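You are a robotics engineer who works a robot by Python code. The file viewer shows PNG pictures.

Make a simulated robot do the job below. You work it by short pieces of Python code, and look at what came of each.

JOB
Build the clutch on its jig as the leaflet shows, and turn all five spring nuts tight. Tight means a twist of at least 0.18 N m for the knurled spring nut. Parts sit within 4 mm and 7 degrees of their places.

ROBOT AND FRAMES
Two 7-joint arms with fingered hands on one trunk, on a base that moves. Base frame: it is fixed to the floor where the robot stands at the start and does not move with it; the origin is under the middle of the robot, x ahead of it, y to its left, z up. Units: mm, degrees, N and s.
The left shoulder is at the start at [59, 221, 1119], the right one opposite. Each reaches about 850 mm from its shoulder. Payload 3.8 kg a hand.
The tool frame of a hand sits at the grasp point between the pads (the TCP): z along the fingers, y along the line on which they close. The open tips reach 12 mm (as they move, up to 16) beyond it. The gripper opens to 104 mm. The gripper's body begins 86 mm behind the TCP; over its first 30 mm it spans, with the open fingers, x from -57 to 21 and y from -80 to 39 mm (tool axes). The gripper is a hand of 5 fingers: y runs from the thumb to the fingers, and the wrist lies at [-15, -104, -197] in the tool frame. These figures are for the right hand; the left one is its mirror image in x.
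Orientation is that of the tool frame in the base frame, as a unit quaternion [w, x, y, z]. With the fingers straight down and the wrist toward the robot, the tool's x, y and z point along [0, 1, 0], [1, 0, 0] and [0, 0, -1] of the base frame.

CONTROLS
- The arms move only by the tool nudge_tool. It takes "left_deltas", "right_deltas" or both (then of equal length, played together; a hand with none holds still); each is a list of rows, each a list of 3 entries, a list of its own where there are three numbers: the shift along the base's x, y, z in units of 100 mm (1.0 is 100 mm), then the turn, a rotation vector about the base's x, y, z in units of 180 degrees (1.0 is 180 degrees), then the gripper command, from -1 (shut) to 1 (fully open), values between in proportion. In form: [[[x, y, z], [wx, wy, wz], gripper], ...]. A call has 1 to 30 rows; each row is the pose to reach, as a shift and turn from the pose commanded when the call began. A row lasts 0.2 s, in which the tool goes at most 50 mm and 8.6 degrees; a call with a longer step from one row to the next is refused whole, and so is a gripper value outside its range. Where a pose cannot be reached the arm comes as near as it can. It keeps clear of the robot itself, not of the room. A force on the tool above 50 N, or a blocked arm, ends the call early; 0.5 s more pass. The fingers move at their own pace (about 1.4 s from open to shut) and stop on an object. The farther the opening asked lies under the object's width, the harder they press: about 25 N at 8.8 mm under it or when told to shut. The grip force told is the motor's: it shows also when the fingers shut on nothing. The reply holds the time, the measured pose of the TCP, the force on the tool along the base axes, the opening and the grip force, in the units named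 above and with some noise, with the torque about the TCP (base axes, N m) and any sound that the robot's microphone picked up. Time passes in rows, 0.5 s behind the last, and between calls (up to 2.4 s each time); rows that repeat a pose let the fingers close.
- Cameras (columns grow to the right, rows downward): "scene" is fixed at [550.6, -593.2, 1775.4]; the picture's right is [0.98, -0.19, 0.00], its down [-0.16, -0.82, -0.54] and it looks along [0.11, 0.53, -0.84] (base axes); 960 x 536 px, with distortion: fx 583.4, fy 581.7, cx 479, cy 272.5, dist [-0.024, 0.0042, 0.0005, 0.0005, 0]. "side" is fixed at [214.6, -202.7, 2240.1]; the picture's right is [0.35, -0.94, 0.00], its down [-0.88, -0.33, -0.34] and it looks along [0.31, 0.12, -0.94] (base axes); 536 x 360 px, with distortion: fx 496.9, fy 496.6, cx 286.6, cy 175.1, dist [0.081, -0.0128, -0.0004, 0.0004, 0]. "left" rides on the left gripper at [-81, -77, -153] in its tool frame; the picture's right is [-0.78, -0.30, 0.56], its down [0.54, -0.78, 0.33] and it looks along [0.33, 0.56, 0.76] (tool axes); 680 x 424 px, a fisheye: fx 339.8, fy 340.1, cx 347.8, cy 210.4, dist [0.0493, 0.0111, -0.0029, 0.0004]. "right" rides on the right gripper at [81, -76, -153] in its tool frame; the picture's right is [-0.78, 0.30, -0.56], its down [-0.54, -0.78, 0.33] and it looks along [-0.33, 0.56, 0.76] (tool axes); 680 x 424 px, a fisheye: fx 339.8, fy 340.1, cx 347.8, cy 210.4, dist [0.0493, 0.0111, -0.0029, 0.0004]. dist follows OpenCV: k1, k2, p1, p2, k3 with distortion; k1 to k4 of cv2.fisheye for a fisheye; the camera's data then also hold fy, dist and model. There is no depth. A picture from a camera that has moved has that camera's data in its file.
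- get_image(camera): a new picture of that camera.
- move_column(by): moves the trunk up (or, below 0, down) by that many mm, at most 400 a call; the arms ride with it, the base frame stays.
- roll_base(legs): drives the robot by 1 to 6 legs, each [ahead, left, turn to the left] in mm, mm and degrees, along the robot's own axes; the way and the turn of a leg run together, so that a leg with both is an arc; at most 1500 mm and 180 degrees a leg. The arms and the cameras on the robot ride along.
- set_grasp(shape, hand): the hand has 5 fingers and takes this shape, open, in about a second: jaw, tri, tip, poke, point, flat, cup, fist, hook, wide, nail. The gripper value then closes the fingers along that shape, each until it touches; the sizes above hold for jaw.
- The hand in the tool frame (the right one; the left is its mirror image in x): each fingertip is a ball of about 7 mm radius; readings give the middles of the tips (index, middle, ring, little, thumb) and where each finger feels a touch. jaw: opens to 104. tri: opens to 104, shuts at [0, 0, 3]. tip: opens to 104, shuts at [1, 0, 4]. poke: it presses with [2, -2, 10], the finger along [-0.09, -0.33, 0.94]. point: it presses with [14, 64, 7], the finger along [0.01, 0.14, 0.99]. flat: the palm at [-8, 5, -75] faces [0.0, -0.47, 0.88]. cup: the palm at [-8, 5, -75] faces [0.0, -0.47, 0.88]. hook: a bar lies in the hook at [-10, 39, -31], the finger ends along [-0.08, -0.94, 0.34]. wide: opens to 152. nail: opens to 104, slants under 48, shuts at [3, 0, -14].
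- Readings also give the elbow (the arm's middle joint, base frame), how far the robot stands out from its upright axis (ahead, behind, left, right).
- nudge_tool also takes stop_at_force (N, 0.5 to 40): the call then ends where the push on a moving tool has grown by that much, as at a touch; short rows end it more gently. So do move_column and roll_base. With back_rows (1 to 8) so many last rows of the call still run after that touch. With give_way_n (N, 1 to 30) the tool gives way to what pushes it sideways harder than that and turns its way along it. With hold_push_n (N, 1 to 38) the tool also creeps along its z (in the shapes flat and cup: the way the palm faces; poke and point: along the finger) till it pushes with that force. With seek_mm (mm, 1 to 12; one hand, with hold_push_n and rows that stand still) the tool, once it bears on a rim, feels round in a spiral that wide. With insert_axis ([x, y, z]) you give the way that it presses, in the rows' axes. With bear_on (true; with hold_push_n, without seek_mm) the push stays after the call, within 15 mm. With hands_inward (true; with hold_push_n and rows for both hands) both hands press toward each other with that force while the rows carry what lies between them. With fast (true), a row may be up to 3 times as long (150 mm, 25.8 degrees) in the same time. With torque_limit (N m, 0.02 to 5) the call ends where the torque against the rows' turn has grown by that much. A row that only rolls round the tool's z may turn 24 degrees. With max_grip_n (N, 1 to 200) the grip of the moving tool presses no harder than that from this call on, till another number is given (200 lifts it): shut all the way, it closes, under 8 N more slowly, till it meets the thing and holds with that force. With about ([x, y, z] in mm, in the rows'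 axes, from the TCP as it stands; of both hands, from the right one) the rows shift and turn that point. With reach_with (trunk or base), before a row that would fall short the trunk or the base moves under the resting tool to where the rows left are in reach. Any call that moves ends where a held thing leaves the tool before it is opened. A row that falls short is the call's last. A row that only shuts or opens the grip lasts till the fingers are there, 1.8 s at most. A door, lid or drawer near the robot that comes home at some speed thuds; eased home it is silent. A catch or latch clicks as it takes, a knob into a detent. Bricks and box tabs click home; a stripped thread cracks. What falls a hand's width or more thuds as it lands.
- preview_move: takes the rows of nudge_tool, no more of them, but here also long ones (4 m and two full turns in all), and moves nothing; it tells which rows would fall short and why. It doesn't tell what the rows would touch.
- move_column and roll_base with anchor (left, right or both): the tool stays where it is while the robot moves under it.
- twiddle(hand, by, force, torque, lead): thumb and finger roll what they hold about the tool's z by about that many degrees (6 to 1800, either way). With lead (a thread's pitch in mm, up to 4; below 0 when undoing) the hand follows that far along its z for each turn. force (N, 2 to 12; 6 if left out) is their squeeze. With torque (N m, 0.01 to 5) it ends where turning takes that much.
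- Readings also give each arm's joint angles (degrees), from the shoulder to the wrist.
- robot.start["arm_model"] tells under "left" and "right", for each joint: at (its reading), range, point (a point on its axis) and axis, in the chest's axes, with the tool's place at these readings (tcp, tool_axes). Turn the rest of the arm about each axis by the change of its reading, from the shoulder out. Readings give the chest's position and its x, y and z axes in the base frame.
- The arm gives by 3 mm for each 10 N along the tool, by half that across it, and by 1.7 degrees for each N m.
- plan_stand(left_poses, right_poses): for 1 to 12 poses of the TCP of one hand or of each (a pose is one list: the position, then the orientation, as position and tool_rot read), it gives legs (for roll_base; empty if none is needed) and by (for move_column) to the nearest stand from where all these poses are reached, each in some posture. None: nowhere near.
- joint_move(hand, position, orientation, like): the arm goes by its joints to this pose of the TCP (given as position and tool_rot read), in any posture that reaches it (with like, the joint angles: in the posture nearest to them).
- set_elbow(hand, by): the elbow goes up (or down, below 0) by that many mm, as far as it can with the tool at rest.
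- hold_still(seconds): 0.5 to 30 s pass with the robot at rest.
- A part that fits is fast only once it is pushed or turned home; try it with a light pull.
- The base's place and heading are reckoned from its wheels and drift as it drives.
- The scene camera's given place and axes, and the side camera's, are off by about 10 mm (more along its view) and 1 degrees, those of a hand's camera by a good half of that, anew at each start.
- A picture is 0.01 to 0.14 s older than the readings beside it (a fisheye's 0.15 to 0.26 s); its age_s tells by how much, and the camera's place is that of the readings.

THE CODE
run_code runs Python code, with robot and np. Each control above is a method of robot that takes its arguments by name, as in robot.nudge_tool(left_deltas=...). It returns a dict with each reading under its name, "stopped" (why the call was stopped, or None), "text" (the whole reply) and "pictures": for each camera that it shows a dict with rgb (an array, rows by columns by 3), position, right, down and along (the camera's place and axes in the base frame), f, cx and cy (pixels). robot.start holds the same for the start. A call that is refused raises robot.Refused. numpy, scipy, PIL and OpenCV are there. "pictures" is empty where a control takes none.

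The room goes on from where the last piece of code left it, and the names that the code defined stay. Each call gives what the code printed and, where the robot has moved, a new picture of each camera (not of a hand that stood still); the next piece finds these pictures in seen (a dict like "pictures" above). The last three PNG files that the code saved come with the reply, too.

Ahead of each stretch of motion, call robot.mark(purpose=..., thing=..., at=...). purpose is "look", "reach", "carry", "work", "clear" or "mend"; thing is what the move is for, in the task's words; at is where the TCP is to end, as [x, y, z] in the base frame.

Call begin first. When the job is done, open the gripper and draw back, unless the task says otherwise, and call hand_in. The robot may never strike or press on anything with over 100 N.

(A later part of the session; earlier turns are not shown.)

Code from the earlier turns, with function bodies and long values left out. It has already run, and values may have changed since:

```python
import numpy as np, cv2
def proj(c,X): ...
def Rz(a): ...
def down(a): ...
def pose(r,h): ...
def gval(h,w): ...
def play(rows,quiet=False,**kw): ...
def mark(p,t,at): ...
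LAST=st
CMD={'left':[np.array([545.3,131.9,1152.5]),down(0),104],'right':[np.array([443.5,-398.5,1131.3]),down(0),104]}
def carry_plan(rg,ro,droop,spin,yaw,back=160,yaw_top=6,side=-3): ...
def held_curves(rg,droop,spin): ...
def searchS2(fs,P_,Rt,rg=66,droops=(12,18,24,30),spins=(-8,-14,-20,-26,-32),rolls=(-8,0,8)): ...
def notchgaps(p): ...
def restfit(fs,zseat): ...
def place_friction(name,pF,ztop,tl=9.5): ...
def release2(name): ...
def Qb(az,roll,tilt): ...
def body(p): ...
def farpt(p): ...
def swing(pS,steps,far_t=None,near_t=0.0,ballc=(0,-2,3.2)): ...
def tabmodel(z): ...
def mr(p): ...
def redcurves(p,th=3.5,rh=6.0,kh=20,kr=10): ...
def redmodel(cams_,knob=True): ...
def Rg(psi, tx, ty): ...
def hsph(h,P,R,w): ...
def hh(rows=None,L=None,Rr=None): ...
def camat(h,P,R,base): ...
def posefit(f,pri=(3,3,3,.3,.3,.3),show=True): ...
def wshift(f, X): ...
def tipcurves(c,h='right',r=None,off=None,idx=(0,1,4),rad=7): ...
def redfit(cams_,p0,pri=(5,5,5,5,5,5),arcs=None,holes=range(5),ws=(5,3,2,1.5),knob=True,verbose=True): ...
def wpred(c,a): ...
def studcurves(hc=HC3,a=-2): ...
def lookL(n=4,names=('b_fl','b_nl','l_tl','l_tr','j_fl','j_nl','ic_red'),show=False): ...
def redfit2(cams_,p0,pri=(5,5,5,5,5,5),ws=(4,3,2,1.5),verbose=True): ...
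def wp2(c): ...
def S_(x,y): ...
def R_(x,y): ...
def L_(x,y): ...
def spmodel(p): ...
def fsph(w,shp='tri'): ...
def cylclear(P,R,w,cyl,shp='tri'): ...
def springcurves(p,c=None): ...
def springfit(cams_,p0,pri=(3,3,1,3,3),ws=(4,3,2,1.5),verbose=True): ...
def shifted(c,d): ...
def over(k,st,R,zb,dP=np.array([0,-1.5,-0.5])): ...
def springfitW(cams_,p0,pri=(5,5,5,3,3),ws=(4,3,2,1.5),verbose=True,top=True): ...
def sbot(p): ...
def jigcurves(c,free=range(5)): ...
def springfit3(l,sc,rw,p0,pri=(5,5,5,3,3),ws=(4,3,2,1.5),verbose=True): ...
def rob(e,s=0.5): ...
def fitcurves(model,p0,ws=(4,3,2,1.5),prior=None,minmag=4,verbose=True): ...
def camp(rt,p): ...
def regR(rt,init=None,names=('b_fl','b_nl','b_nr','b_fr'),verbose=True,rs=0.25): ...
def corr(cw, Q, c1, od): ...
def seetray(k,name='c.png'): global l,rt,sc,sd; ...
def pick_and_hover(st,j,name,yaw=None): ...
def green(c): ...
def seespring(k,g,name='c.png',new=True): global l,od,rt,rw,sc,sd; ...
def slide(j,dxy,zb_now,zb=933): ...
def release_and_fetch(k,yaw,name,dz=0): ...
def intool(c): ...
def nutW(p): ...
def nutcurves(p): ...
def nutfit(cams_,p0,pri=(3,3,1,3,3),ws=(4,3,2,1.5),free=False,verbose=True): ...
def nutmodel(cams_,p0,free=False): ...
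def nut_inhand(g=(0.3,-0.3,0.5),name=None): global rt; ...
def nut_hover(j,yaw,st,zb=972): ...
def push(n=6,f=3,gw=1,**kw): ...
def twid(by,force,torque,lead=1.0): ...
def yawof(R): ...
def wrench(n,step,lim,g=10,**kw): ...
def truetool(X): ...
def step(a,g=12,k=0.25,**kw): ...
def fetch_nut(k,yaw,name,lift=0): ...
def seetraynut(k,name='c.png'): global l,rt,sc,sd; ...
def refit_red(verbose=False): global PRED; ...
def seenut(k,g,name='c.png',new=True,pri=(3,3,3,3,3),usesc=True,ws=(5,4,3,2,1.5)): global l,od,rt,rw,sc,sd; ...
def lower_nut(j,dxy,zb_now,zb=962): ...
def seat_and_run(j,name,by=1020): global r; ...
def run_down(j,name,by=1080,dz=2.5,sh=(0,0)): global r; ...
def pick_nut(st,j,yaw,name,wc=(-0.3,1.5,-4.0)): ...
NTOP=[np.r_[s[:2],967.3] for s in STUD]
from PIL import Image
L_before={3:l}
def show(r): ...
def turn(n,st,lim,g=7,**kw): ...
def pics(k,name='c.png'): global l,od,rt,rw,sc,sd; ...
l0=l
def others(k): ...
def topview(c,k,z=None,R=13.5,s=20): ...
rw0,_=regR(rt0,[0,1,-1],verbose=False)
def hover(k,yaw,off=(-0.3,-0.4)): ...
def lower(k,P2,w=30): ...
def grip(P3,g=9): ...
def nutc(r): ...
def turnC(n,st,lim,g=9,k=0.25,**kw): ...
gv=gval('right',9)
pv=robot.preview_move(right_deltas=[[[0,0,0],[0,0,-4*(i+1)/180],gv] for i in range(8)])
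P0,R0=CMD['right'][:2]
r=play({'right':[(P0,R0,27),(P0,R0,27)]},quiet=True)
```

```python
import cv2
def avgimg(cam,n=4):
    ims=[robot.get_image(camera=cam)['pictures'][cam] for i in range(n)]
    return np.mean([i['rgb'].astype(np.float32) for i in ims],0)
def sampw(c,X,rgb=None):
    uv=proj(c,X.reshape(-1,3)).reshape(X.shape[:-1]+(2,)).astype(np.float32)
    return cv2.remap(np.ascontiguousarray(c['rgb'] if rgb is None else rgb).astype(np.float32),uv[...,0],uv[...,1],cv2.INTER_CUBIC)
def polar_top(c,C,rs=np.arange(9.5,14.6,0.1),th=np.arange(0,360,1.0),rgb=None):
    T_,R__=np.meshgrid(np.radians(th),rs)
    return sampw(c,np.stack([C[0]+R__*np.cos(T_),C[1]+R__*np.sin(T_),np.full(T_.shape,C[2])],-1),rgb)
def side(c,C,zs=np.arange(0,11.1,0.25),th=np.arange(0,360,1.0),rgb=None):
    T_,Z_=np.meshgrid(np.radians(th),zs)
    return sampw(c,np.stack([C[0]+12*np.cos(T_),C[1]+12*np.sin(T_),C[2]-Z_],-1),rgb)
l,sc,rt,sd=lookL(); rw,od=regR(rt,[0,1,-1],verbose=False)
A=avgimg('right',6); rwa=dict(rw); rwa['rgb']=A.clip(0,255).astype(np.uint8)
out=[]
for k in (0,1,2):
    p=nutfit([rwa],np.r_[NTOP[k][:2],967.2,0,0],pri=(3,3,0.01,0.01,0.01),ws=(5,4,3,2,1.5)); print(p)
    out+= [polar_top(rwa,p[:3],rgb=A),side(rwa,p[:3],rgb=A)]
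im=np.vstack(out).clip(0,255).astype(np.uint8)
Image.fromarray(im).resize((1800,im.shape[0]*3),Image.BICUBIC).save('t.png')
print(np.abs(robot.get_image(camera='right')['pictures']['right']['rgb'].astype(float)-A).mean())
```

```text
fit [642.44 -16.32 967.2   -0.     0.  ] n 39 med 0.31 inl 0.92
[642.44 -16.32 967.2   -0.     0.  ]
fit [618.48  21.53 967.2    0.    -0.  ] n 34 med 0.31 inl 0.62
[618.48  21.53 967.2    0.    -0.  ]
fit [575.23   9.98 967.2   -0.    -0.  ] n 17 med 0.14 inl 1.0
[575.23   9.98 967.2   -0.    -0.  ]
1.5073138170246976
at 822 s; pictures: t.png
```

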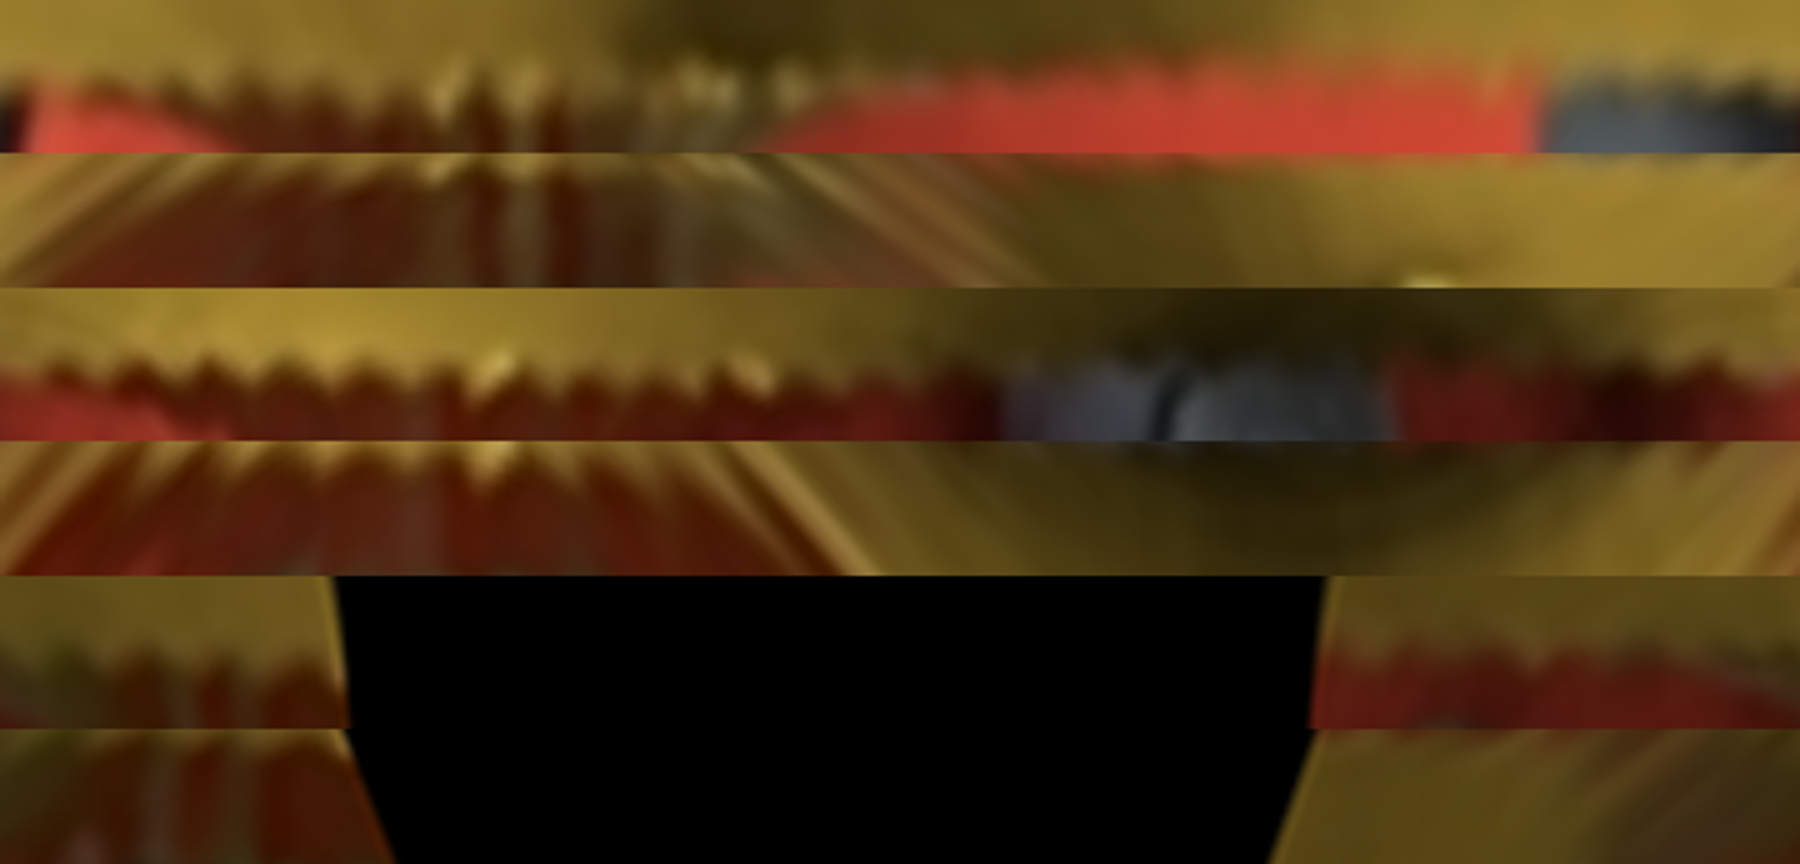

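```python
from scipy.ndimage import gaussian_filter1d as gf1
def phase(c,k,verbose=True,ret=False):
    import io,contextlib
    with contextlib.redirect_stdout(io.StringIO()):
        p=nutfit([c],np.r_[NTOP[k][:2],967.2,0,0],pri=(3,3,0.01,0.01,0.01),ws=(5,4,3,2,1.5))
    th=np.radians(np.arange(360.)); best=None
    for dx in np.arange(-.8,.81,.2):
        for dy in np.arange(-.8,.81,.2):
            I=polar_top(c,p[:3]+[dx,dy,0],rs=np.arange(11.0,12.9,0.3))
            y=(I[...,1]-0.8*I[...,2]).mean(0)
            y=y-gf1(y,6,mode='wrap'); y=y/(np.sqrt(gf1(y*y,12,mode='wrap'))+2.0)
            z=(y*np.exp(1j*24*th)).mean()
            s=abs(z)-0.02*(dx*dx+dy*dy)
            if best is None or s>best[0]: best=(s,np.degrees(np.angle(z))/24%15,p[0]+dx,p[1]+dy)
    if verbose: print('nut',k,'tooth angle %.1f (mod 15)'%best[1],'q %.2f'%best[0],'centre %.1f %.1f'%best[2:])
    return best
for i in range(3):
    l,sc,rt,sd=lookL(); rw,od=regR(rt,[0,1,-1],verbose=False)
    phase(rw,0); phase(rw,1); print(' left:',end=' '); phase(l,3); print(' left:',end=' '); phase(l,1)
print('before, nut 3'); phase(rw0,3); phase(rw0,1); phase(rw0,2); phase(l0,3); phase(L_before[3],3); phase(l0,1); phase(l0,0); phase(l0,2); phase(l,2)
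```

```text
nut 0 tooth angle 11.6 (mod 15) q 0.21 centre 642.4 -15.9
nut 1 tooth angle 3.9 (mod 15) q 0.28 centre 618.3 21.7
 left: nut 3 tooth angle 0.4 (mod 15) q 0.07 centre 572.8 -33.8
 left: nut 1 tooth angle 4.1 (mod 15) q 0.05 centre 618.0 21.4
nut 0 tooth angle 11.5 (mod 15) q 0.21 centre 642.5 -15.9
nut 1 tooth angle 3.8 (mod 15) q 0.28 centre 618.4 21.8
 left: nut 3 tooth angle 0.8 (mod 15) q 0.07 centre 572.9 -34.0
 left: nut 1 tooth angle 4.1 (mod 15) q 0.05 centre 618.3 21.1
nut 0 tooth angle 11.6 (mod 15) q 0.21 centre 642.4 -15.9
nut 1 tooth angle 3.8 (mod 15) q 0.28 centre 618.3 21.8
 left: nut 3 tooth angle 0.8 (mod 15) q 0.06 centre 572.9 -33.8
 left: nut 1 tooth angle 4.7 (mod 15) q 0.06 centre 618.1 21.5
before, nut 3
nut 3 tooth angle 13.8 (mod 15) q 0.12 centre 571.9 -33.9
nut 1 tooth angle 4.0 (mod 15) q 0.12 centre 617.3 21.8
nut 2 tooth angle 5.4 (mod 15) q 0.34 centre 574.6 10.4
nut 3 tooth angle 11.2 (mod 15) q 0.05 centre 571.9 -34.5
nut 3 tooth angle 2.8 (mod 15) q 0.06 centre 572.9 -34.0
nut 1 tooth angle 5.1 (mod 15) q 0.06 centre 618.4 21.0
nut 0 tooth angle 1.9 (mod 15) q 0.02 centre 643.3 -17.1
nut 2 tooth angle 7.5 (mod 15) q 0.08 centre 574.7 10.8
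nut 2 tooth angle 6.5 (mod 15) q 0.10 centre 575.1 9.6
at 822 s; pictures: none, as the robot has not moved
```

```python
P0,R0=CMD['right'][:2]
Pn=np.array([642.0,-16.6,965.6])
mark('work','spring nut: second stroke',list(Pn))
n=8; y0=yawof(R0)
rows=[(P0+(Pn-P0)*min(1,(i+1)/4),down(y0+(30-y0)*(i+1)/n),28) for i in range(n)]
r=play({'right':rows},stop_at_force=5); show(r)
pw,b=seenut(0,np.r_[NTOP[0],0,0],usesc=False); phase(rw,0); phase(rw,1)
```

```text
t=824.0 stop=None
 right: P=[643.2 -16.4 967.8] dP=[1.2 0.2 2.2] dR=[-0.14  0.21 -0.26] F=[-0.3, -0.4, -0.7] M=[0.0, -0.01, 0.0] w=27.6 gf=0.1 q=[89, 34, -70, 103, 62, -76, 36] el=[404, -361, 1080]
  right joints allow a turn about the tool's z of: [150.0, -120.0]
yaw 29.7 M [0.0, -0.01, 0.0] Ftool [-0.2 -0.5  0.7] gf 0.1 w 27.6 
 tips [[9.0, 21.6, 4.4], [-7.2, 20.8, 3.9], [-0.4, -22.5, 2.8]] 
 touch [] 
 stop None []
fit [641.52 -14.48 968.01  -0.2   -1.  ] n 81 med 0.27 inl 0.94
top [641.52 -14.48 968.01] bottom [641.72 -14.52 957.01] offset [-0.86  0.61] tilt [-0.2 -1. ] top-CMD [-0.48  2.12  2.41] true in tool [ 3.06  0.16 -4.9 ] red [605.34 -13.89]
nut 0 tooth angle 10.6 (mod 15) q 0.12 centre 641.8 -15.3
nut 1 tooth angle 4.7 (mod 15) q 0.43 centre 618.1 22.3
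at 824 s; pictures: scene, right, side, c.png
```

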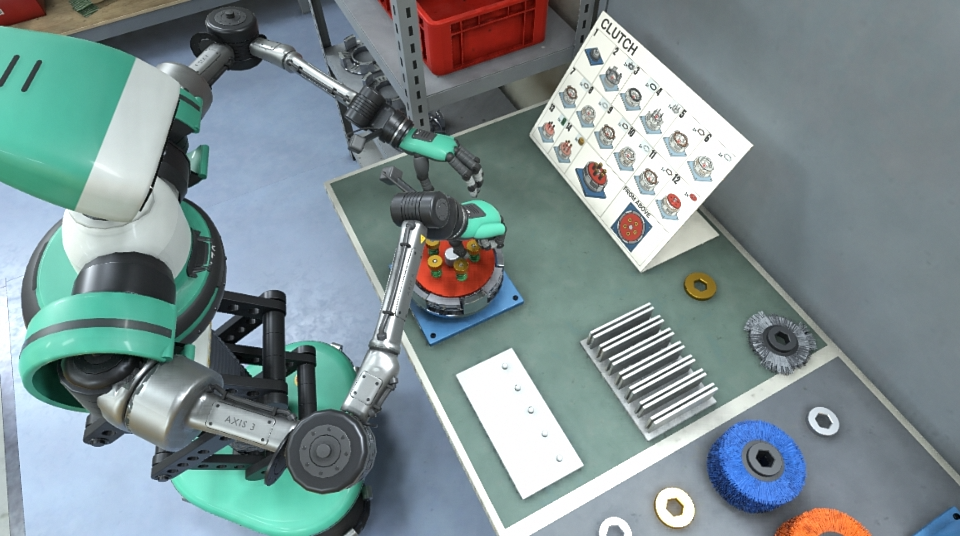

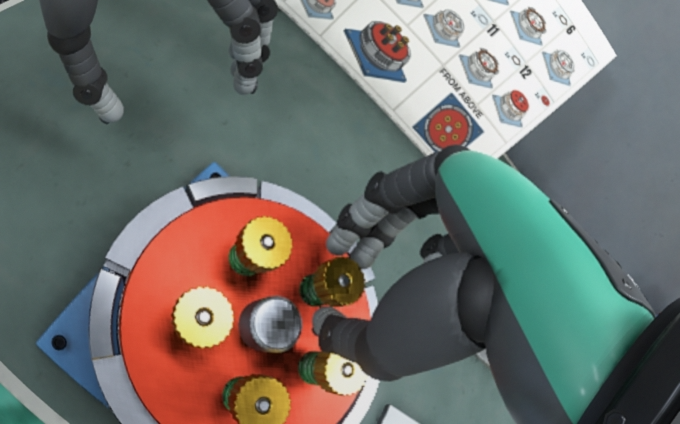

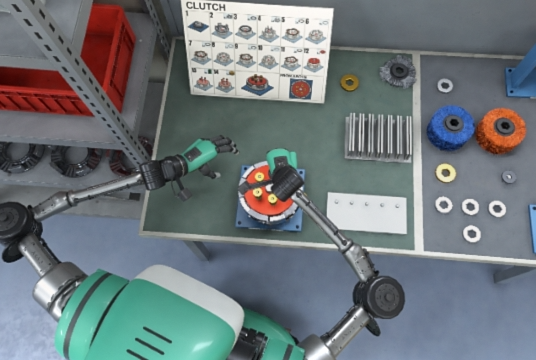

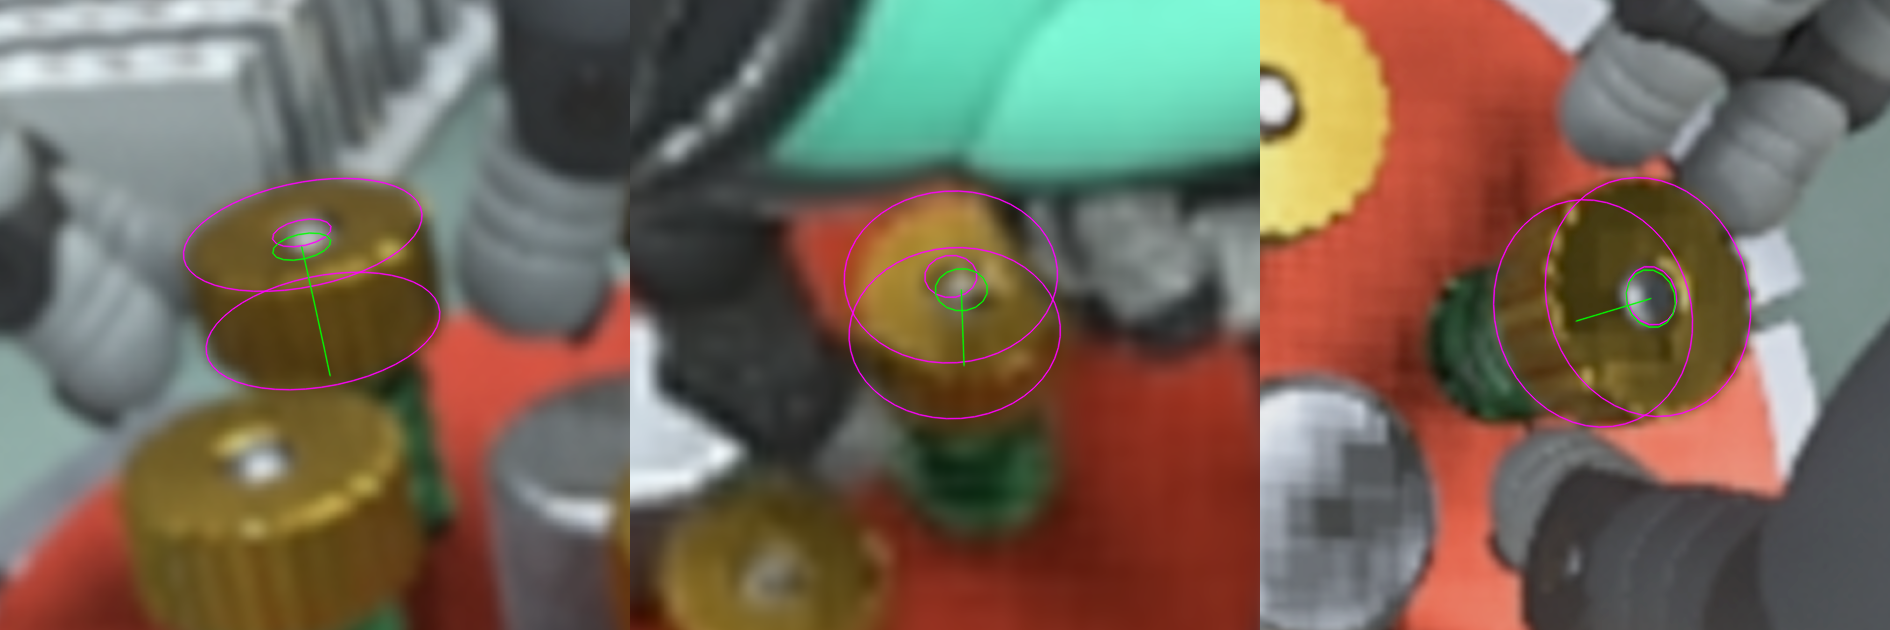

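```python
P3=np.array([641.6,-16.6,965.0]); R0=CMD['right'][1]
r=play({'right':[(P3,R0,22),(P3,R0,6),(P3,R0,6),(P3,R0,6)]},max_grip_n=30); show(r); print(nutc(r))
def ph(k,ref=None,n=3):
    global rt,rw,od
    l_,sc_,rt,sd_=lookL(1) if False else lookL()
    rw,od=regR(rt,[0,1,-1],verbose=False)
    a=phase(rw,k); 
    if ref is not None: phase(rw,ref)
    return a
a=ph(0,1); IMS=[(yawof(pose(r,'right')[1]),rw)]
```

```text
t=825.5 stop=None
 right: P=[641.9 -17.4 965.5] dP=[ 0.3 -0.8  0.5] dR=[-0.14  0.21 -0.26] F=[-1.8, -0.9, 0.5] M=[0.0, 0.02, 0.03] w=19.8 gf=24.9 q=[89, 34, -70, 103, 62, -76, 36] el=[404, -359, 1076]
  left_mean force: [-0.01, -0.08, -0.05]
  right_mean force: [-2.49, -1.2, 0.41]
  right_touch: [[6.5, 12.6, 3.1], [-6.9, 11.9, 3.7], None, None, [0.7, -11.0, 2.4]]
  right joints allow a turn about the tool's z of: [150.0, -120.0]
yaw 29.7 M [0.0, 0.02, 0.03] Ftool [ 0.1 -2.  -0.5] gf 24.9 w 19.8 
 tips [[8.6, 16.4, 2.4], [-10.2, 14.6, 2.9], [-0.1, -15.5, 2.3]] 
 touch [[6.5, 12.6, 3.1], [-6.9, 11.9, 3.7], [0.7, -11.0, 2.4]] 
 stop None []
[0.35 1.6  0.  ]
nut 0 tooth angle 11.5 (mod 15) q 0.13 centre 641.8 -15.8
nut 1 tooth angle 4.3 (mod 15) q 0.44 centre 618.2 21.9
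at 826 s; pictures: scene, right, side
```

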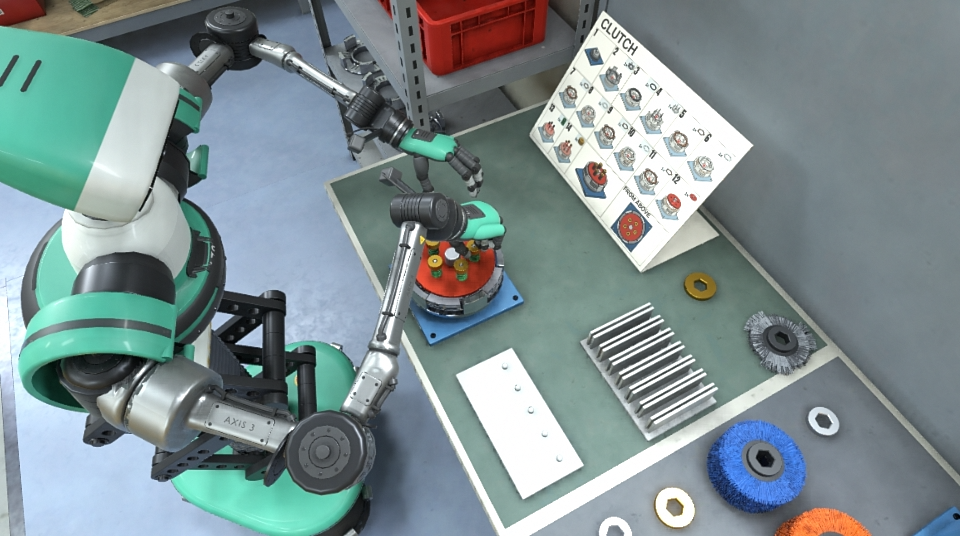

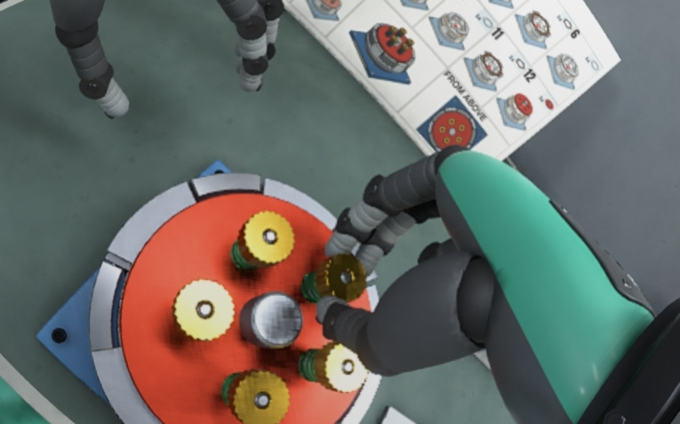

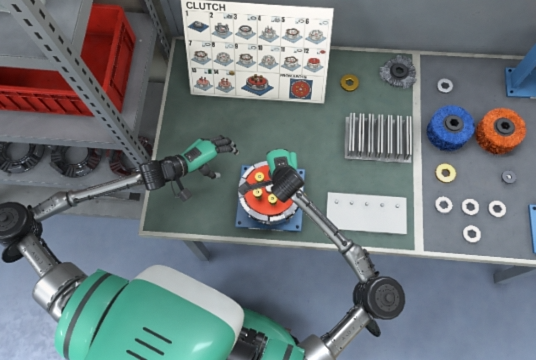

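```python
def stepC(a,c,g=6,shift=(0,0),n=2,**kw):
    P0,R0=CMD['right'][:2]; c=np.array(c,float); C=P0+R0@c; rows=[]
    for i in range(n):
        R=Rz(-a*(i+1)/n)@R0; rows.append((C-R@(c+np.r_[shift,0]*(i+1)/n),R,g))
    r=play({'right':rows},quiet=True,**kw); show(r); print(' nut in tool',nutc(r).round(1),'P',r['right_position']); return r
for i in range(4):
    r=stepC(6,[0.3,1.6,0]); a=ph(0); IMS.append((yawof(pose(r,'right')[1]),rw))
    if r['stopped'] or r['right_moment'][2]>=0.26 or abs(r['right_touch'][4][0]-nutc(r)[0])>3: break
```

```text
yaw 23.7 M [-0.01, -0.02, 0.05] Ftool [ 0.7 -1.2 -0.7] gf 24.9 w 19.2 
 tips [[8.6, 16.4, 2.4], [-10.2, 14.6, 2.9], [-1.9, -14.6, 2.6]] 
 touch [[7.0, 13.0, 2.8], [-6.8, 12.0, 3.1], [-1.4, -11.6, 1.9]] 
 stop None []
 nut in tool [0.6 1.5 0. ] P [640.1, -17.8, 965.3]
nut 0 tooth angle 0.8 (mod 15) q 0.11 centre 643.2 -17.8
yaw 17.7 M [-0.03, 0.01, 0.09] Ftool [ 0.4 -3.2 -0.3] gf 24.6 w 18.6 
 tips [[7.7, 16.2, 2.6], [-10.0, 15.5, 3.4], [-3.5, -15.6, 1.9]] 
 touch [[5.4, 11.5, 2.4], [-8.0, 12.2, 3.2], [-1.7, -10.9, 2.3]] 
 stop None []
 nut in tool [-1.9  1.4  0. ] P [640.5, -15.2, 965.9]
nut 0 tooth angle 11.0 (mod 15) q 0.08 centre 641.9 -16.3
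yaw 11.6 M [0.02, -0.03, 0.16] Ftool [ 1.3 -1.1 -0.9] gf 25.5 w 18.4 
 tips [[8.7, 15.5, 2.6], [-10.0, 15.5, 3.4], [-4.6, -15.3, 2.0]] 
 touch [[7.1, 13.5, 2.2], [-7.8, 11.6, 3.5], [-1.9, -11.8, 2.2]] 
 stop None []
 nut in tool [0.6 1.7 0. ] P [640.2, -15.2, 965.7]
nut 0 tooth angle 11.8 (mod 15) q 0.16 centre 643.0 -17.5
yaw 6.0 M [-0.01, -0.02, 0.19] Ftool [-0.9 -3.4 -0.3] gf 25.2 w 18.5 
 tips [[8.7, 15.5, 2.6], [-10.0, 15.5, 3.4], [-2.5, -16.4, 1.7]] 
 touch [[7.2, 13.4, 3.1], [-6.7, 11.6, 2.8], [-1.8, -10.7, 1.4]] 
 stop None []
 nut in tool [1.4 1.9 0. ] P [640.3, -15.3, 965.7]
nut 0 tooth angle 4.3 (mod 15) q 0.25 centre 642.0 -17.9
at 829 s; pictures: scene, right, side
```

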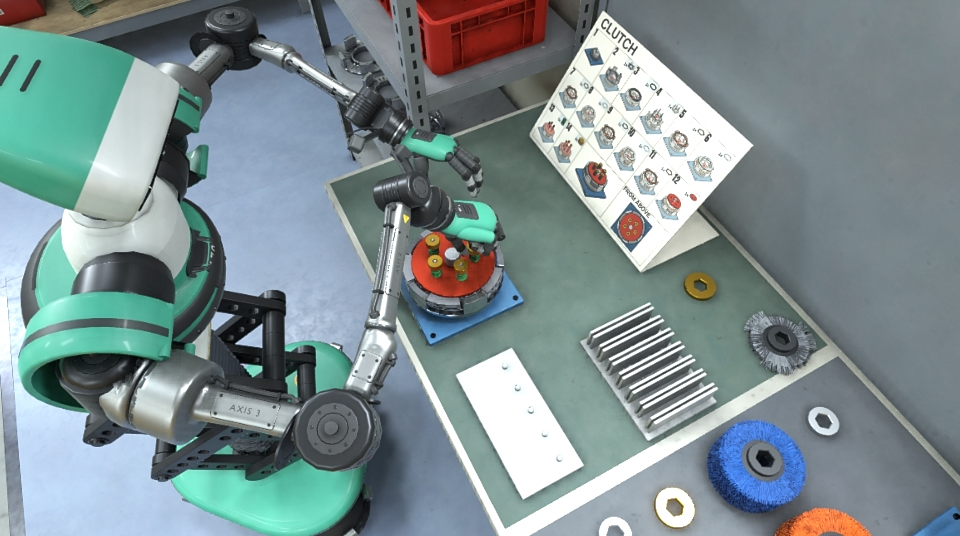

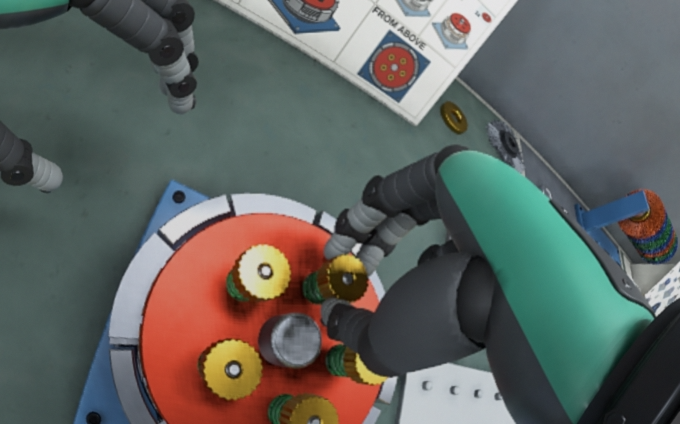

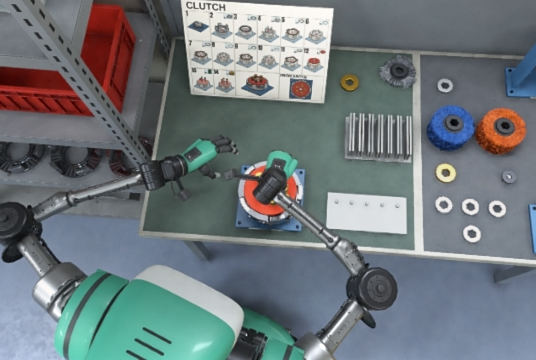

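```python
def strip(c,k):
    b=phase(c,k,verbose=False); I=polar_top(c,np.r_[b[2:],967.2]).clip(0,255)
    I=(255*(I/255)**0.7).astype(np.uint8); I=cv2.resize(I,(1800,130),interpolation=cv2.INTER_CUBIC)
    for t in np.arange(0,360,15): cv2.line(I,(int(t*5+2),0),(int(t*5+2),25),(0,255,255),1)
    cv2.putText(I,'%.1f q%.2f'%(b[1],b[0]),(5,120),0,0.6,(255,255,255),2); return I
Image.fromarray(np.vstack([strip(c,0) for y,c in IMS])).save('t.png')
for y,c in IMS: phase(c,1)
```

```text
nut 1 tooth angle 4.3 (mod 15) q 0.44 centre 618.2 21.9
nut 1 tooth angle 2.5 (mod 15) q 0.42 centre 619.4 21.0
nut 1 tooth angle 3.7 (mod 15) q 0.40 centre 618.6 21.6
nut 1 tooth angle 3.3 (mod 15) q 0.34 centre 618.7 21.3
nut 1 tooth angle 1.6 (mod 15) q 0.28 centre 619.2 21.2
at 829 s; pictures: t.png
```

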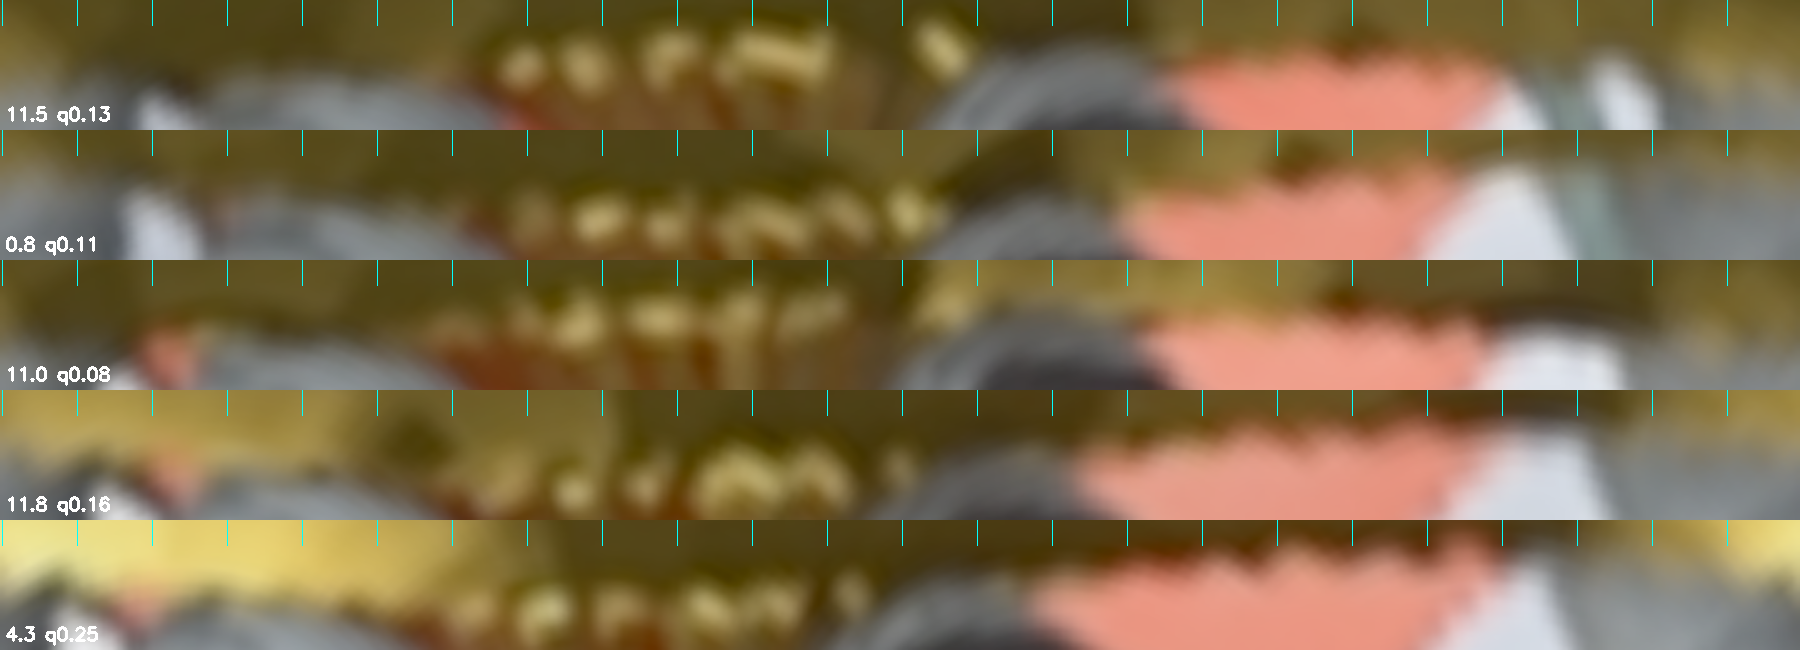

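```python
for i in range(4):
    r=stepC(5,[0.3,1.6,0]); a=ph(0); IMS.append((yawof(pose(r,'right')[1]),rw))
    if r['stopped'] or r['right_moment'][2]>=0.26 or abs(r['right_touch'][4][0]-nutc(r)[0])>4.5 or r['right_fingertips'][4][0]>1.5: break
Image.fromarray(np.vstack([strip(c,0) for y,c in IMS[3:]])).save('t.png')
```

```text
yaw 1.0 M [-0.03, 0.08, 0.21] Ftool [-1.5 -3.4 -2. ] gf 24.9 w 18.5 
 tips [[8.7, 15.5, 2.6], [-10.0, 15.5, 3.4], [-2.5, -16.4, 1.7]] 
 touch [[6.6, 13.0, 3.5], [-7.5, 12.2, 3.2], [-2.3, -11.3, 2.0]] 
 stop None []
 nut in tool [-0.1  1.7  0. ] P [640.3, -15.1, 965.5]
nut 0 tooth angle 0.6 (mod 15) q 0.19 centre 642.7 -17.1
yaw -3.8 M [-0.04, -0.02, 0.19] Ftool [-2.9 -2.3 -1.5] gf 24.1 w 18.6 
 tips [[7.3, 16.5, 1.9], [-10.0, 15.5, 3.4], [-2.5, -16.4, 1.7]] 
 touch [[6.4, 13.2, 3.3], [-6.7, 12.4, 3.1], [-1.5, -11.2, 1.9]] 
 stop None []
 nut in tool [0.4 1.7 0. ] P [640.3, -14.8, 965.6]
nut 0 tooth angle 9.4 (mod 15) q 0.17 centre 642.2 -17.2
yaw -8.8 M [0.03, -0.01, 0.24] Ftool [-0.9 -0.9 -1.5] gf 25.3 w 18.3 
 tips [[7.3, 16.5, 1.9], [-10.0, 15.5, 3.4], [-1.2, -16.3, 1.8]] 
 touch [[6.4, 13.0, 3.1], [-6.7, 12.2, 3.0], [-1.3, -11.2, 1.7]] 
 stop None []
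 nut in tool [0.4 1.6 0. ] P [640.1, -14.9, 965.7]
nut 0 tooth angle 6.1 (mod 15) q 0.19 centre 640.5 -17.4
yaw -13.6 M [-0.02, -0.01, 0.27] Ftool [-1.6 -3.4 -2.6] gf 25.1 w 18.3 
 tips [[7.3, 16.5, 1.9], [-10.0, 15.5, 3.4], [0.9, -15.7, 1.8]] 
 touch [[6.0, 13.2, 2.9], [-8.2, 12.2, 2.6], [0.9, -10.9, 2.1]] 
 stop None []
 nut in tool [-0.3  2.   0. ] P [640.4, -16.3, 965.2]
nut 0 tooth angle 9.5 (mod 15) q 0.19 centre 642.3 -16.0
at 832 s; pictures: scene, right, side, t.png
```

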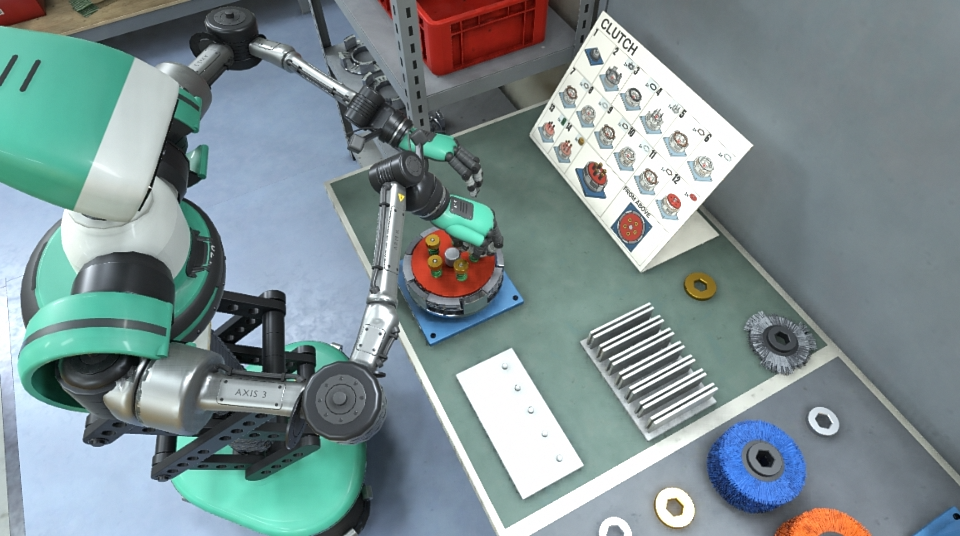

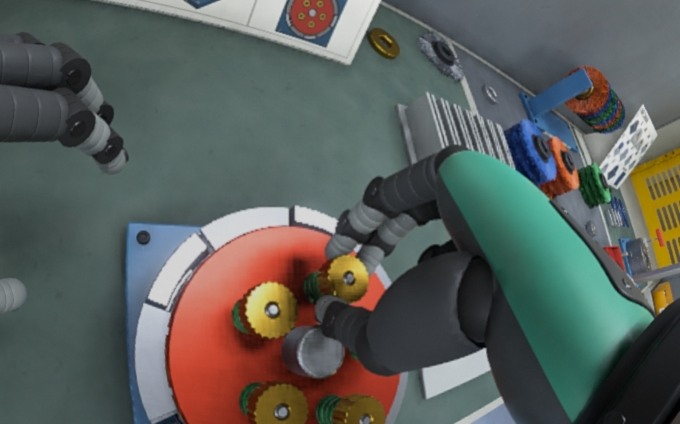

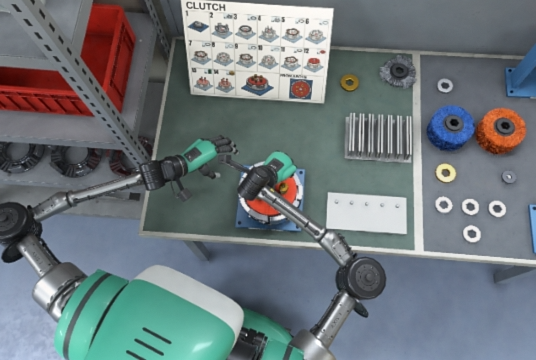

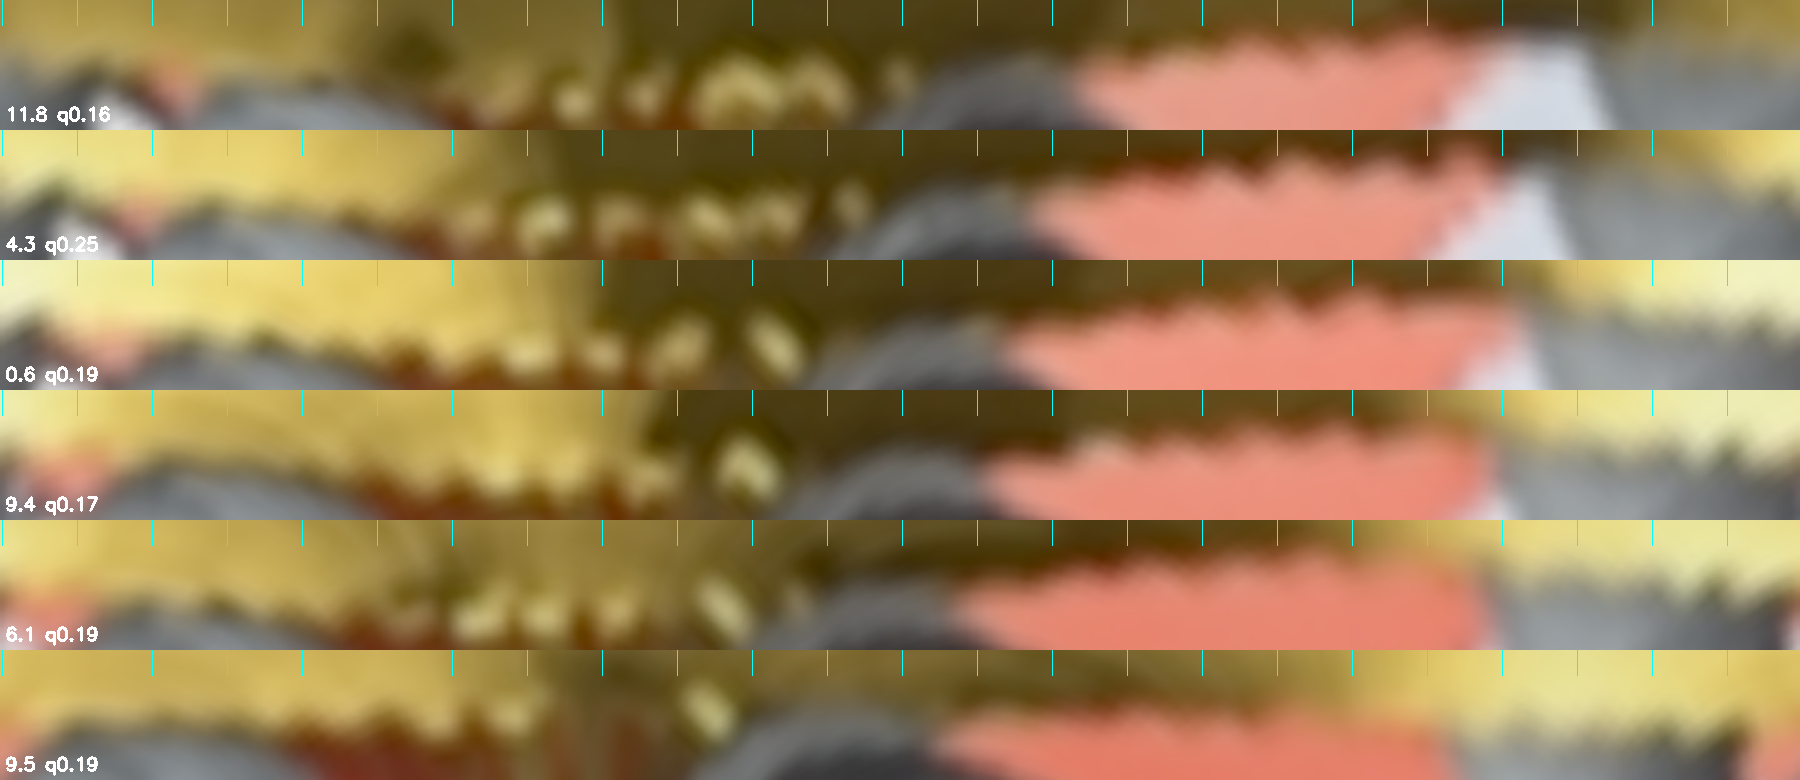

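```python
for k,ys in ((2,(120,100,80,60)),(1,(105,80,60,40)),(4,(110,80,0,-30,-45)),(3,(50,10))):
    print(k,[(y,hh(Rr=[np.r_[NTOP[k][:2],967],down(y),30])) for y in ys])
P0,R0=CMD['right'][:2]
mark('clear','spring nut',list(np.r_[P0[:2],988].round(1)))
r=play({'right':[(P0,R0,28)]},quiet=True); show(r)
```

```text
2 [(120, [60]), (100, [57]), (80, [61]), (60, [66])]
1 [(105, [28]), (80, [29]), (60, [34]), (40, [34])]
4 [(110, [91]), (80, [100]), (0, [98]), (-30, [102]), (-45, [94])]
3 [(50, [102]), (10, [89])]
yaw -14.4 M [0.02, 0.05, -0.05] Ftool [ 0.5  1.6 -2.2] gf 0.1 w 29.2 
 tips [[8.0, 20.8, 2.2], [-9.0, 21.0, 2.9], [0.6, -21.2, 1.8]] 
 touch [] 
 stop None []
at 833 s; pictures: scene, right, side
```

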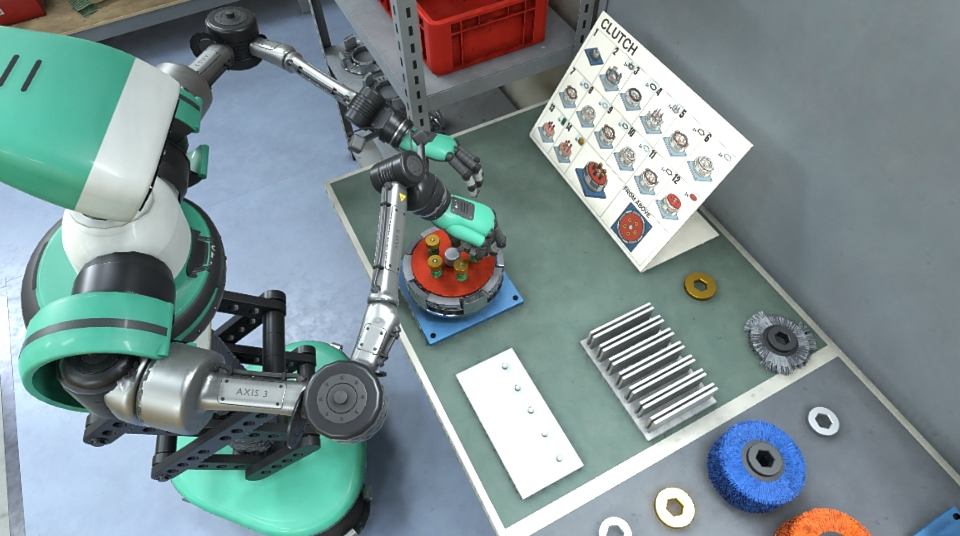

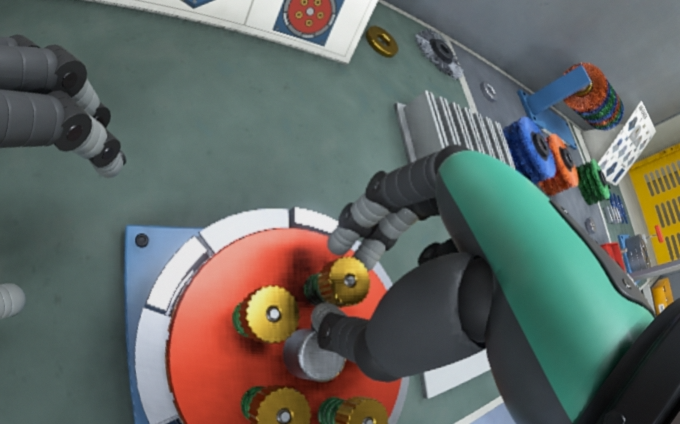

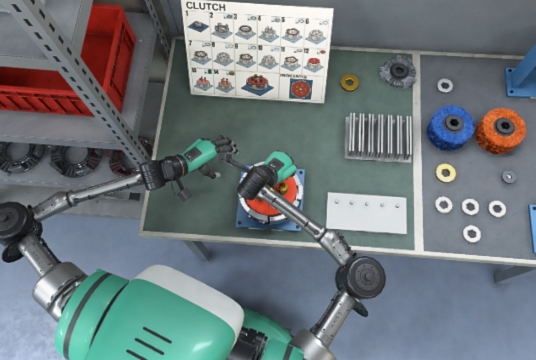

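```python
ph(0)
pw,b=hover(2,115,off=(0,-0.5))
for k in range(5):
    try: phase(rw,k)
    except Exception as e: print(k,'not seen')
```

```text
nut 0 tooth angle 10.2 (mod 15) q 0.18 centre 642.2 -15.8
t=837.8 stop=None
 right: P=[574.2   9.4 986.6] dP=[-0.46  0.3  -0.4 ] dR=[ 0.14 -0.09 -0.29] F=[-0.5, -0.1, -0.4] M=[0.01, 0.02, 0.0] w=28.6 gf=0.2 q=[87, 23, -61, 83, 106, -91, -54] el=[427, -310, 1067]
  right joints allow a turn about the tool's z of: [240.0, -100.0]
yaw 114.7 M [0.01, 0.02, 0.0] Ftool [0.5 0.1 0.4] gf 0.2 w 28.6 
 tips [[7.9, 21.4, 4.0], [-8.8, 21.1, 4.4], [-0.4, -21.7, 3.0]] 
 touch [] 
 stop None []
fit [574.34  10.57 966.31  -0.28  -0.72] n 53 med 0.23 inl 0.7
top [574.34  10.57 966.31] bottom [574.48  10.52 955.31] offset [-0.17  0.92] tilt [-0.28 -0.72] top-CMD [ -0.31   1.47 -20.69] true in tool [ 1.43  2.07 16.21] red [605.07 -13.61]
nut 0 tooth angle 12.3 (mod 15) q 0.27 centre 641.5 -15.1
nut 1 tooth angle 4.6 (mod 15) q 0.03 centre 616.1 21.6
nut 2 tooth angle 6.1 (mod 15) q 0.09 centre 573.7 9.3
nut 3 tooth angle 12.5 (mod 15) q 0.33 centre 572.2 -34.7
nut 4 tooth angle 10.9 (mod 15) q 0.24 centre 613.9 -49.8
at 838 s; pictures: scene, right, side, c.png
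```

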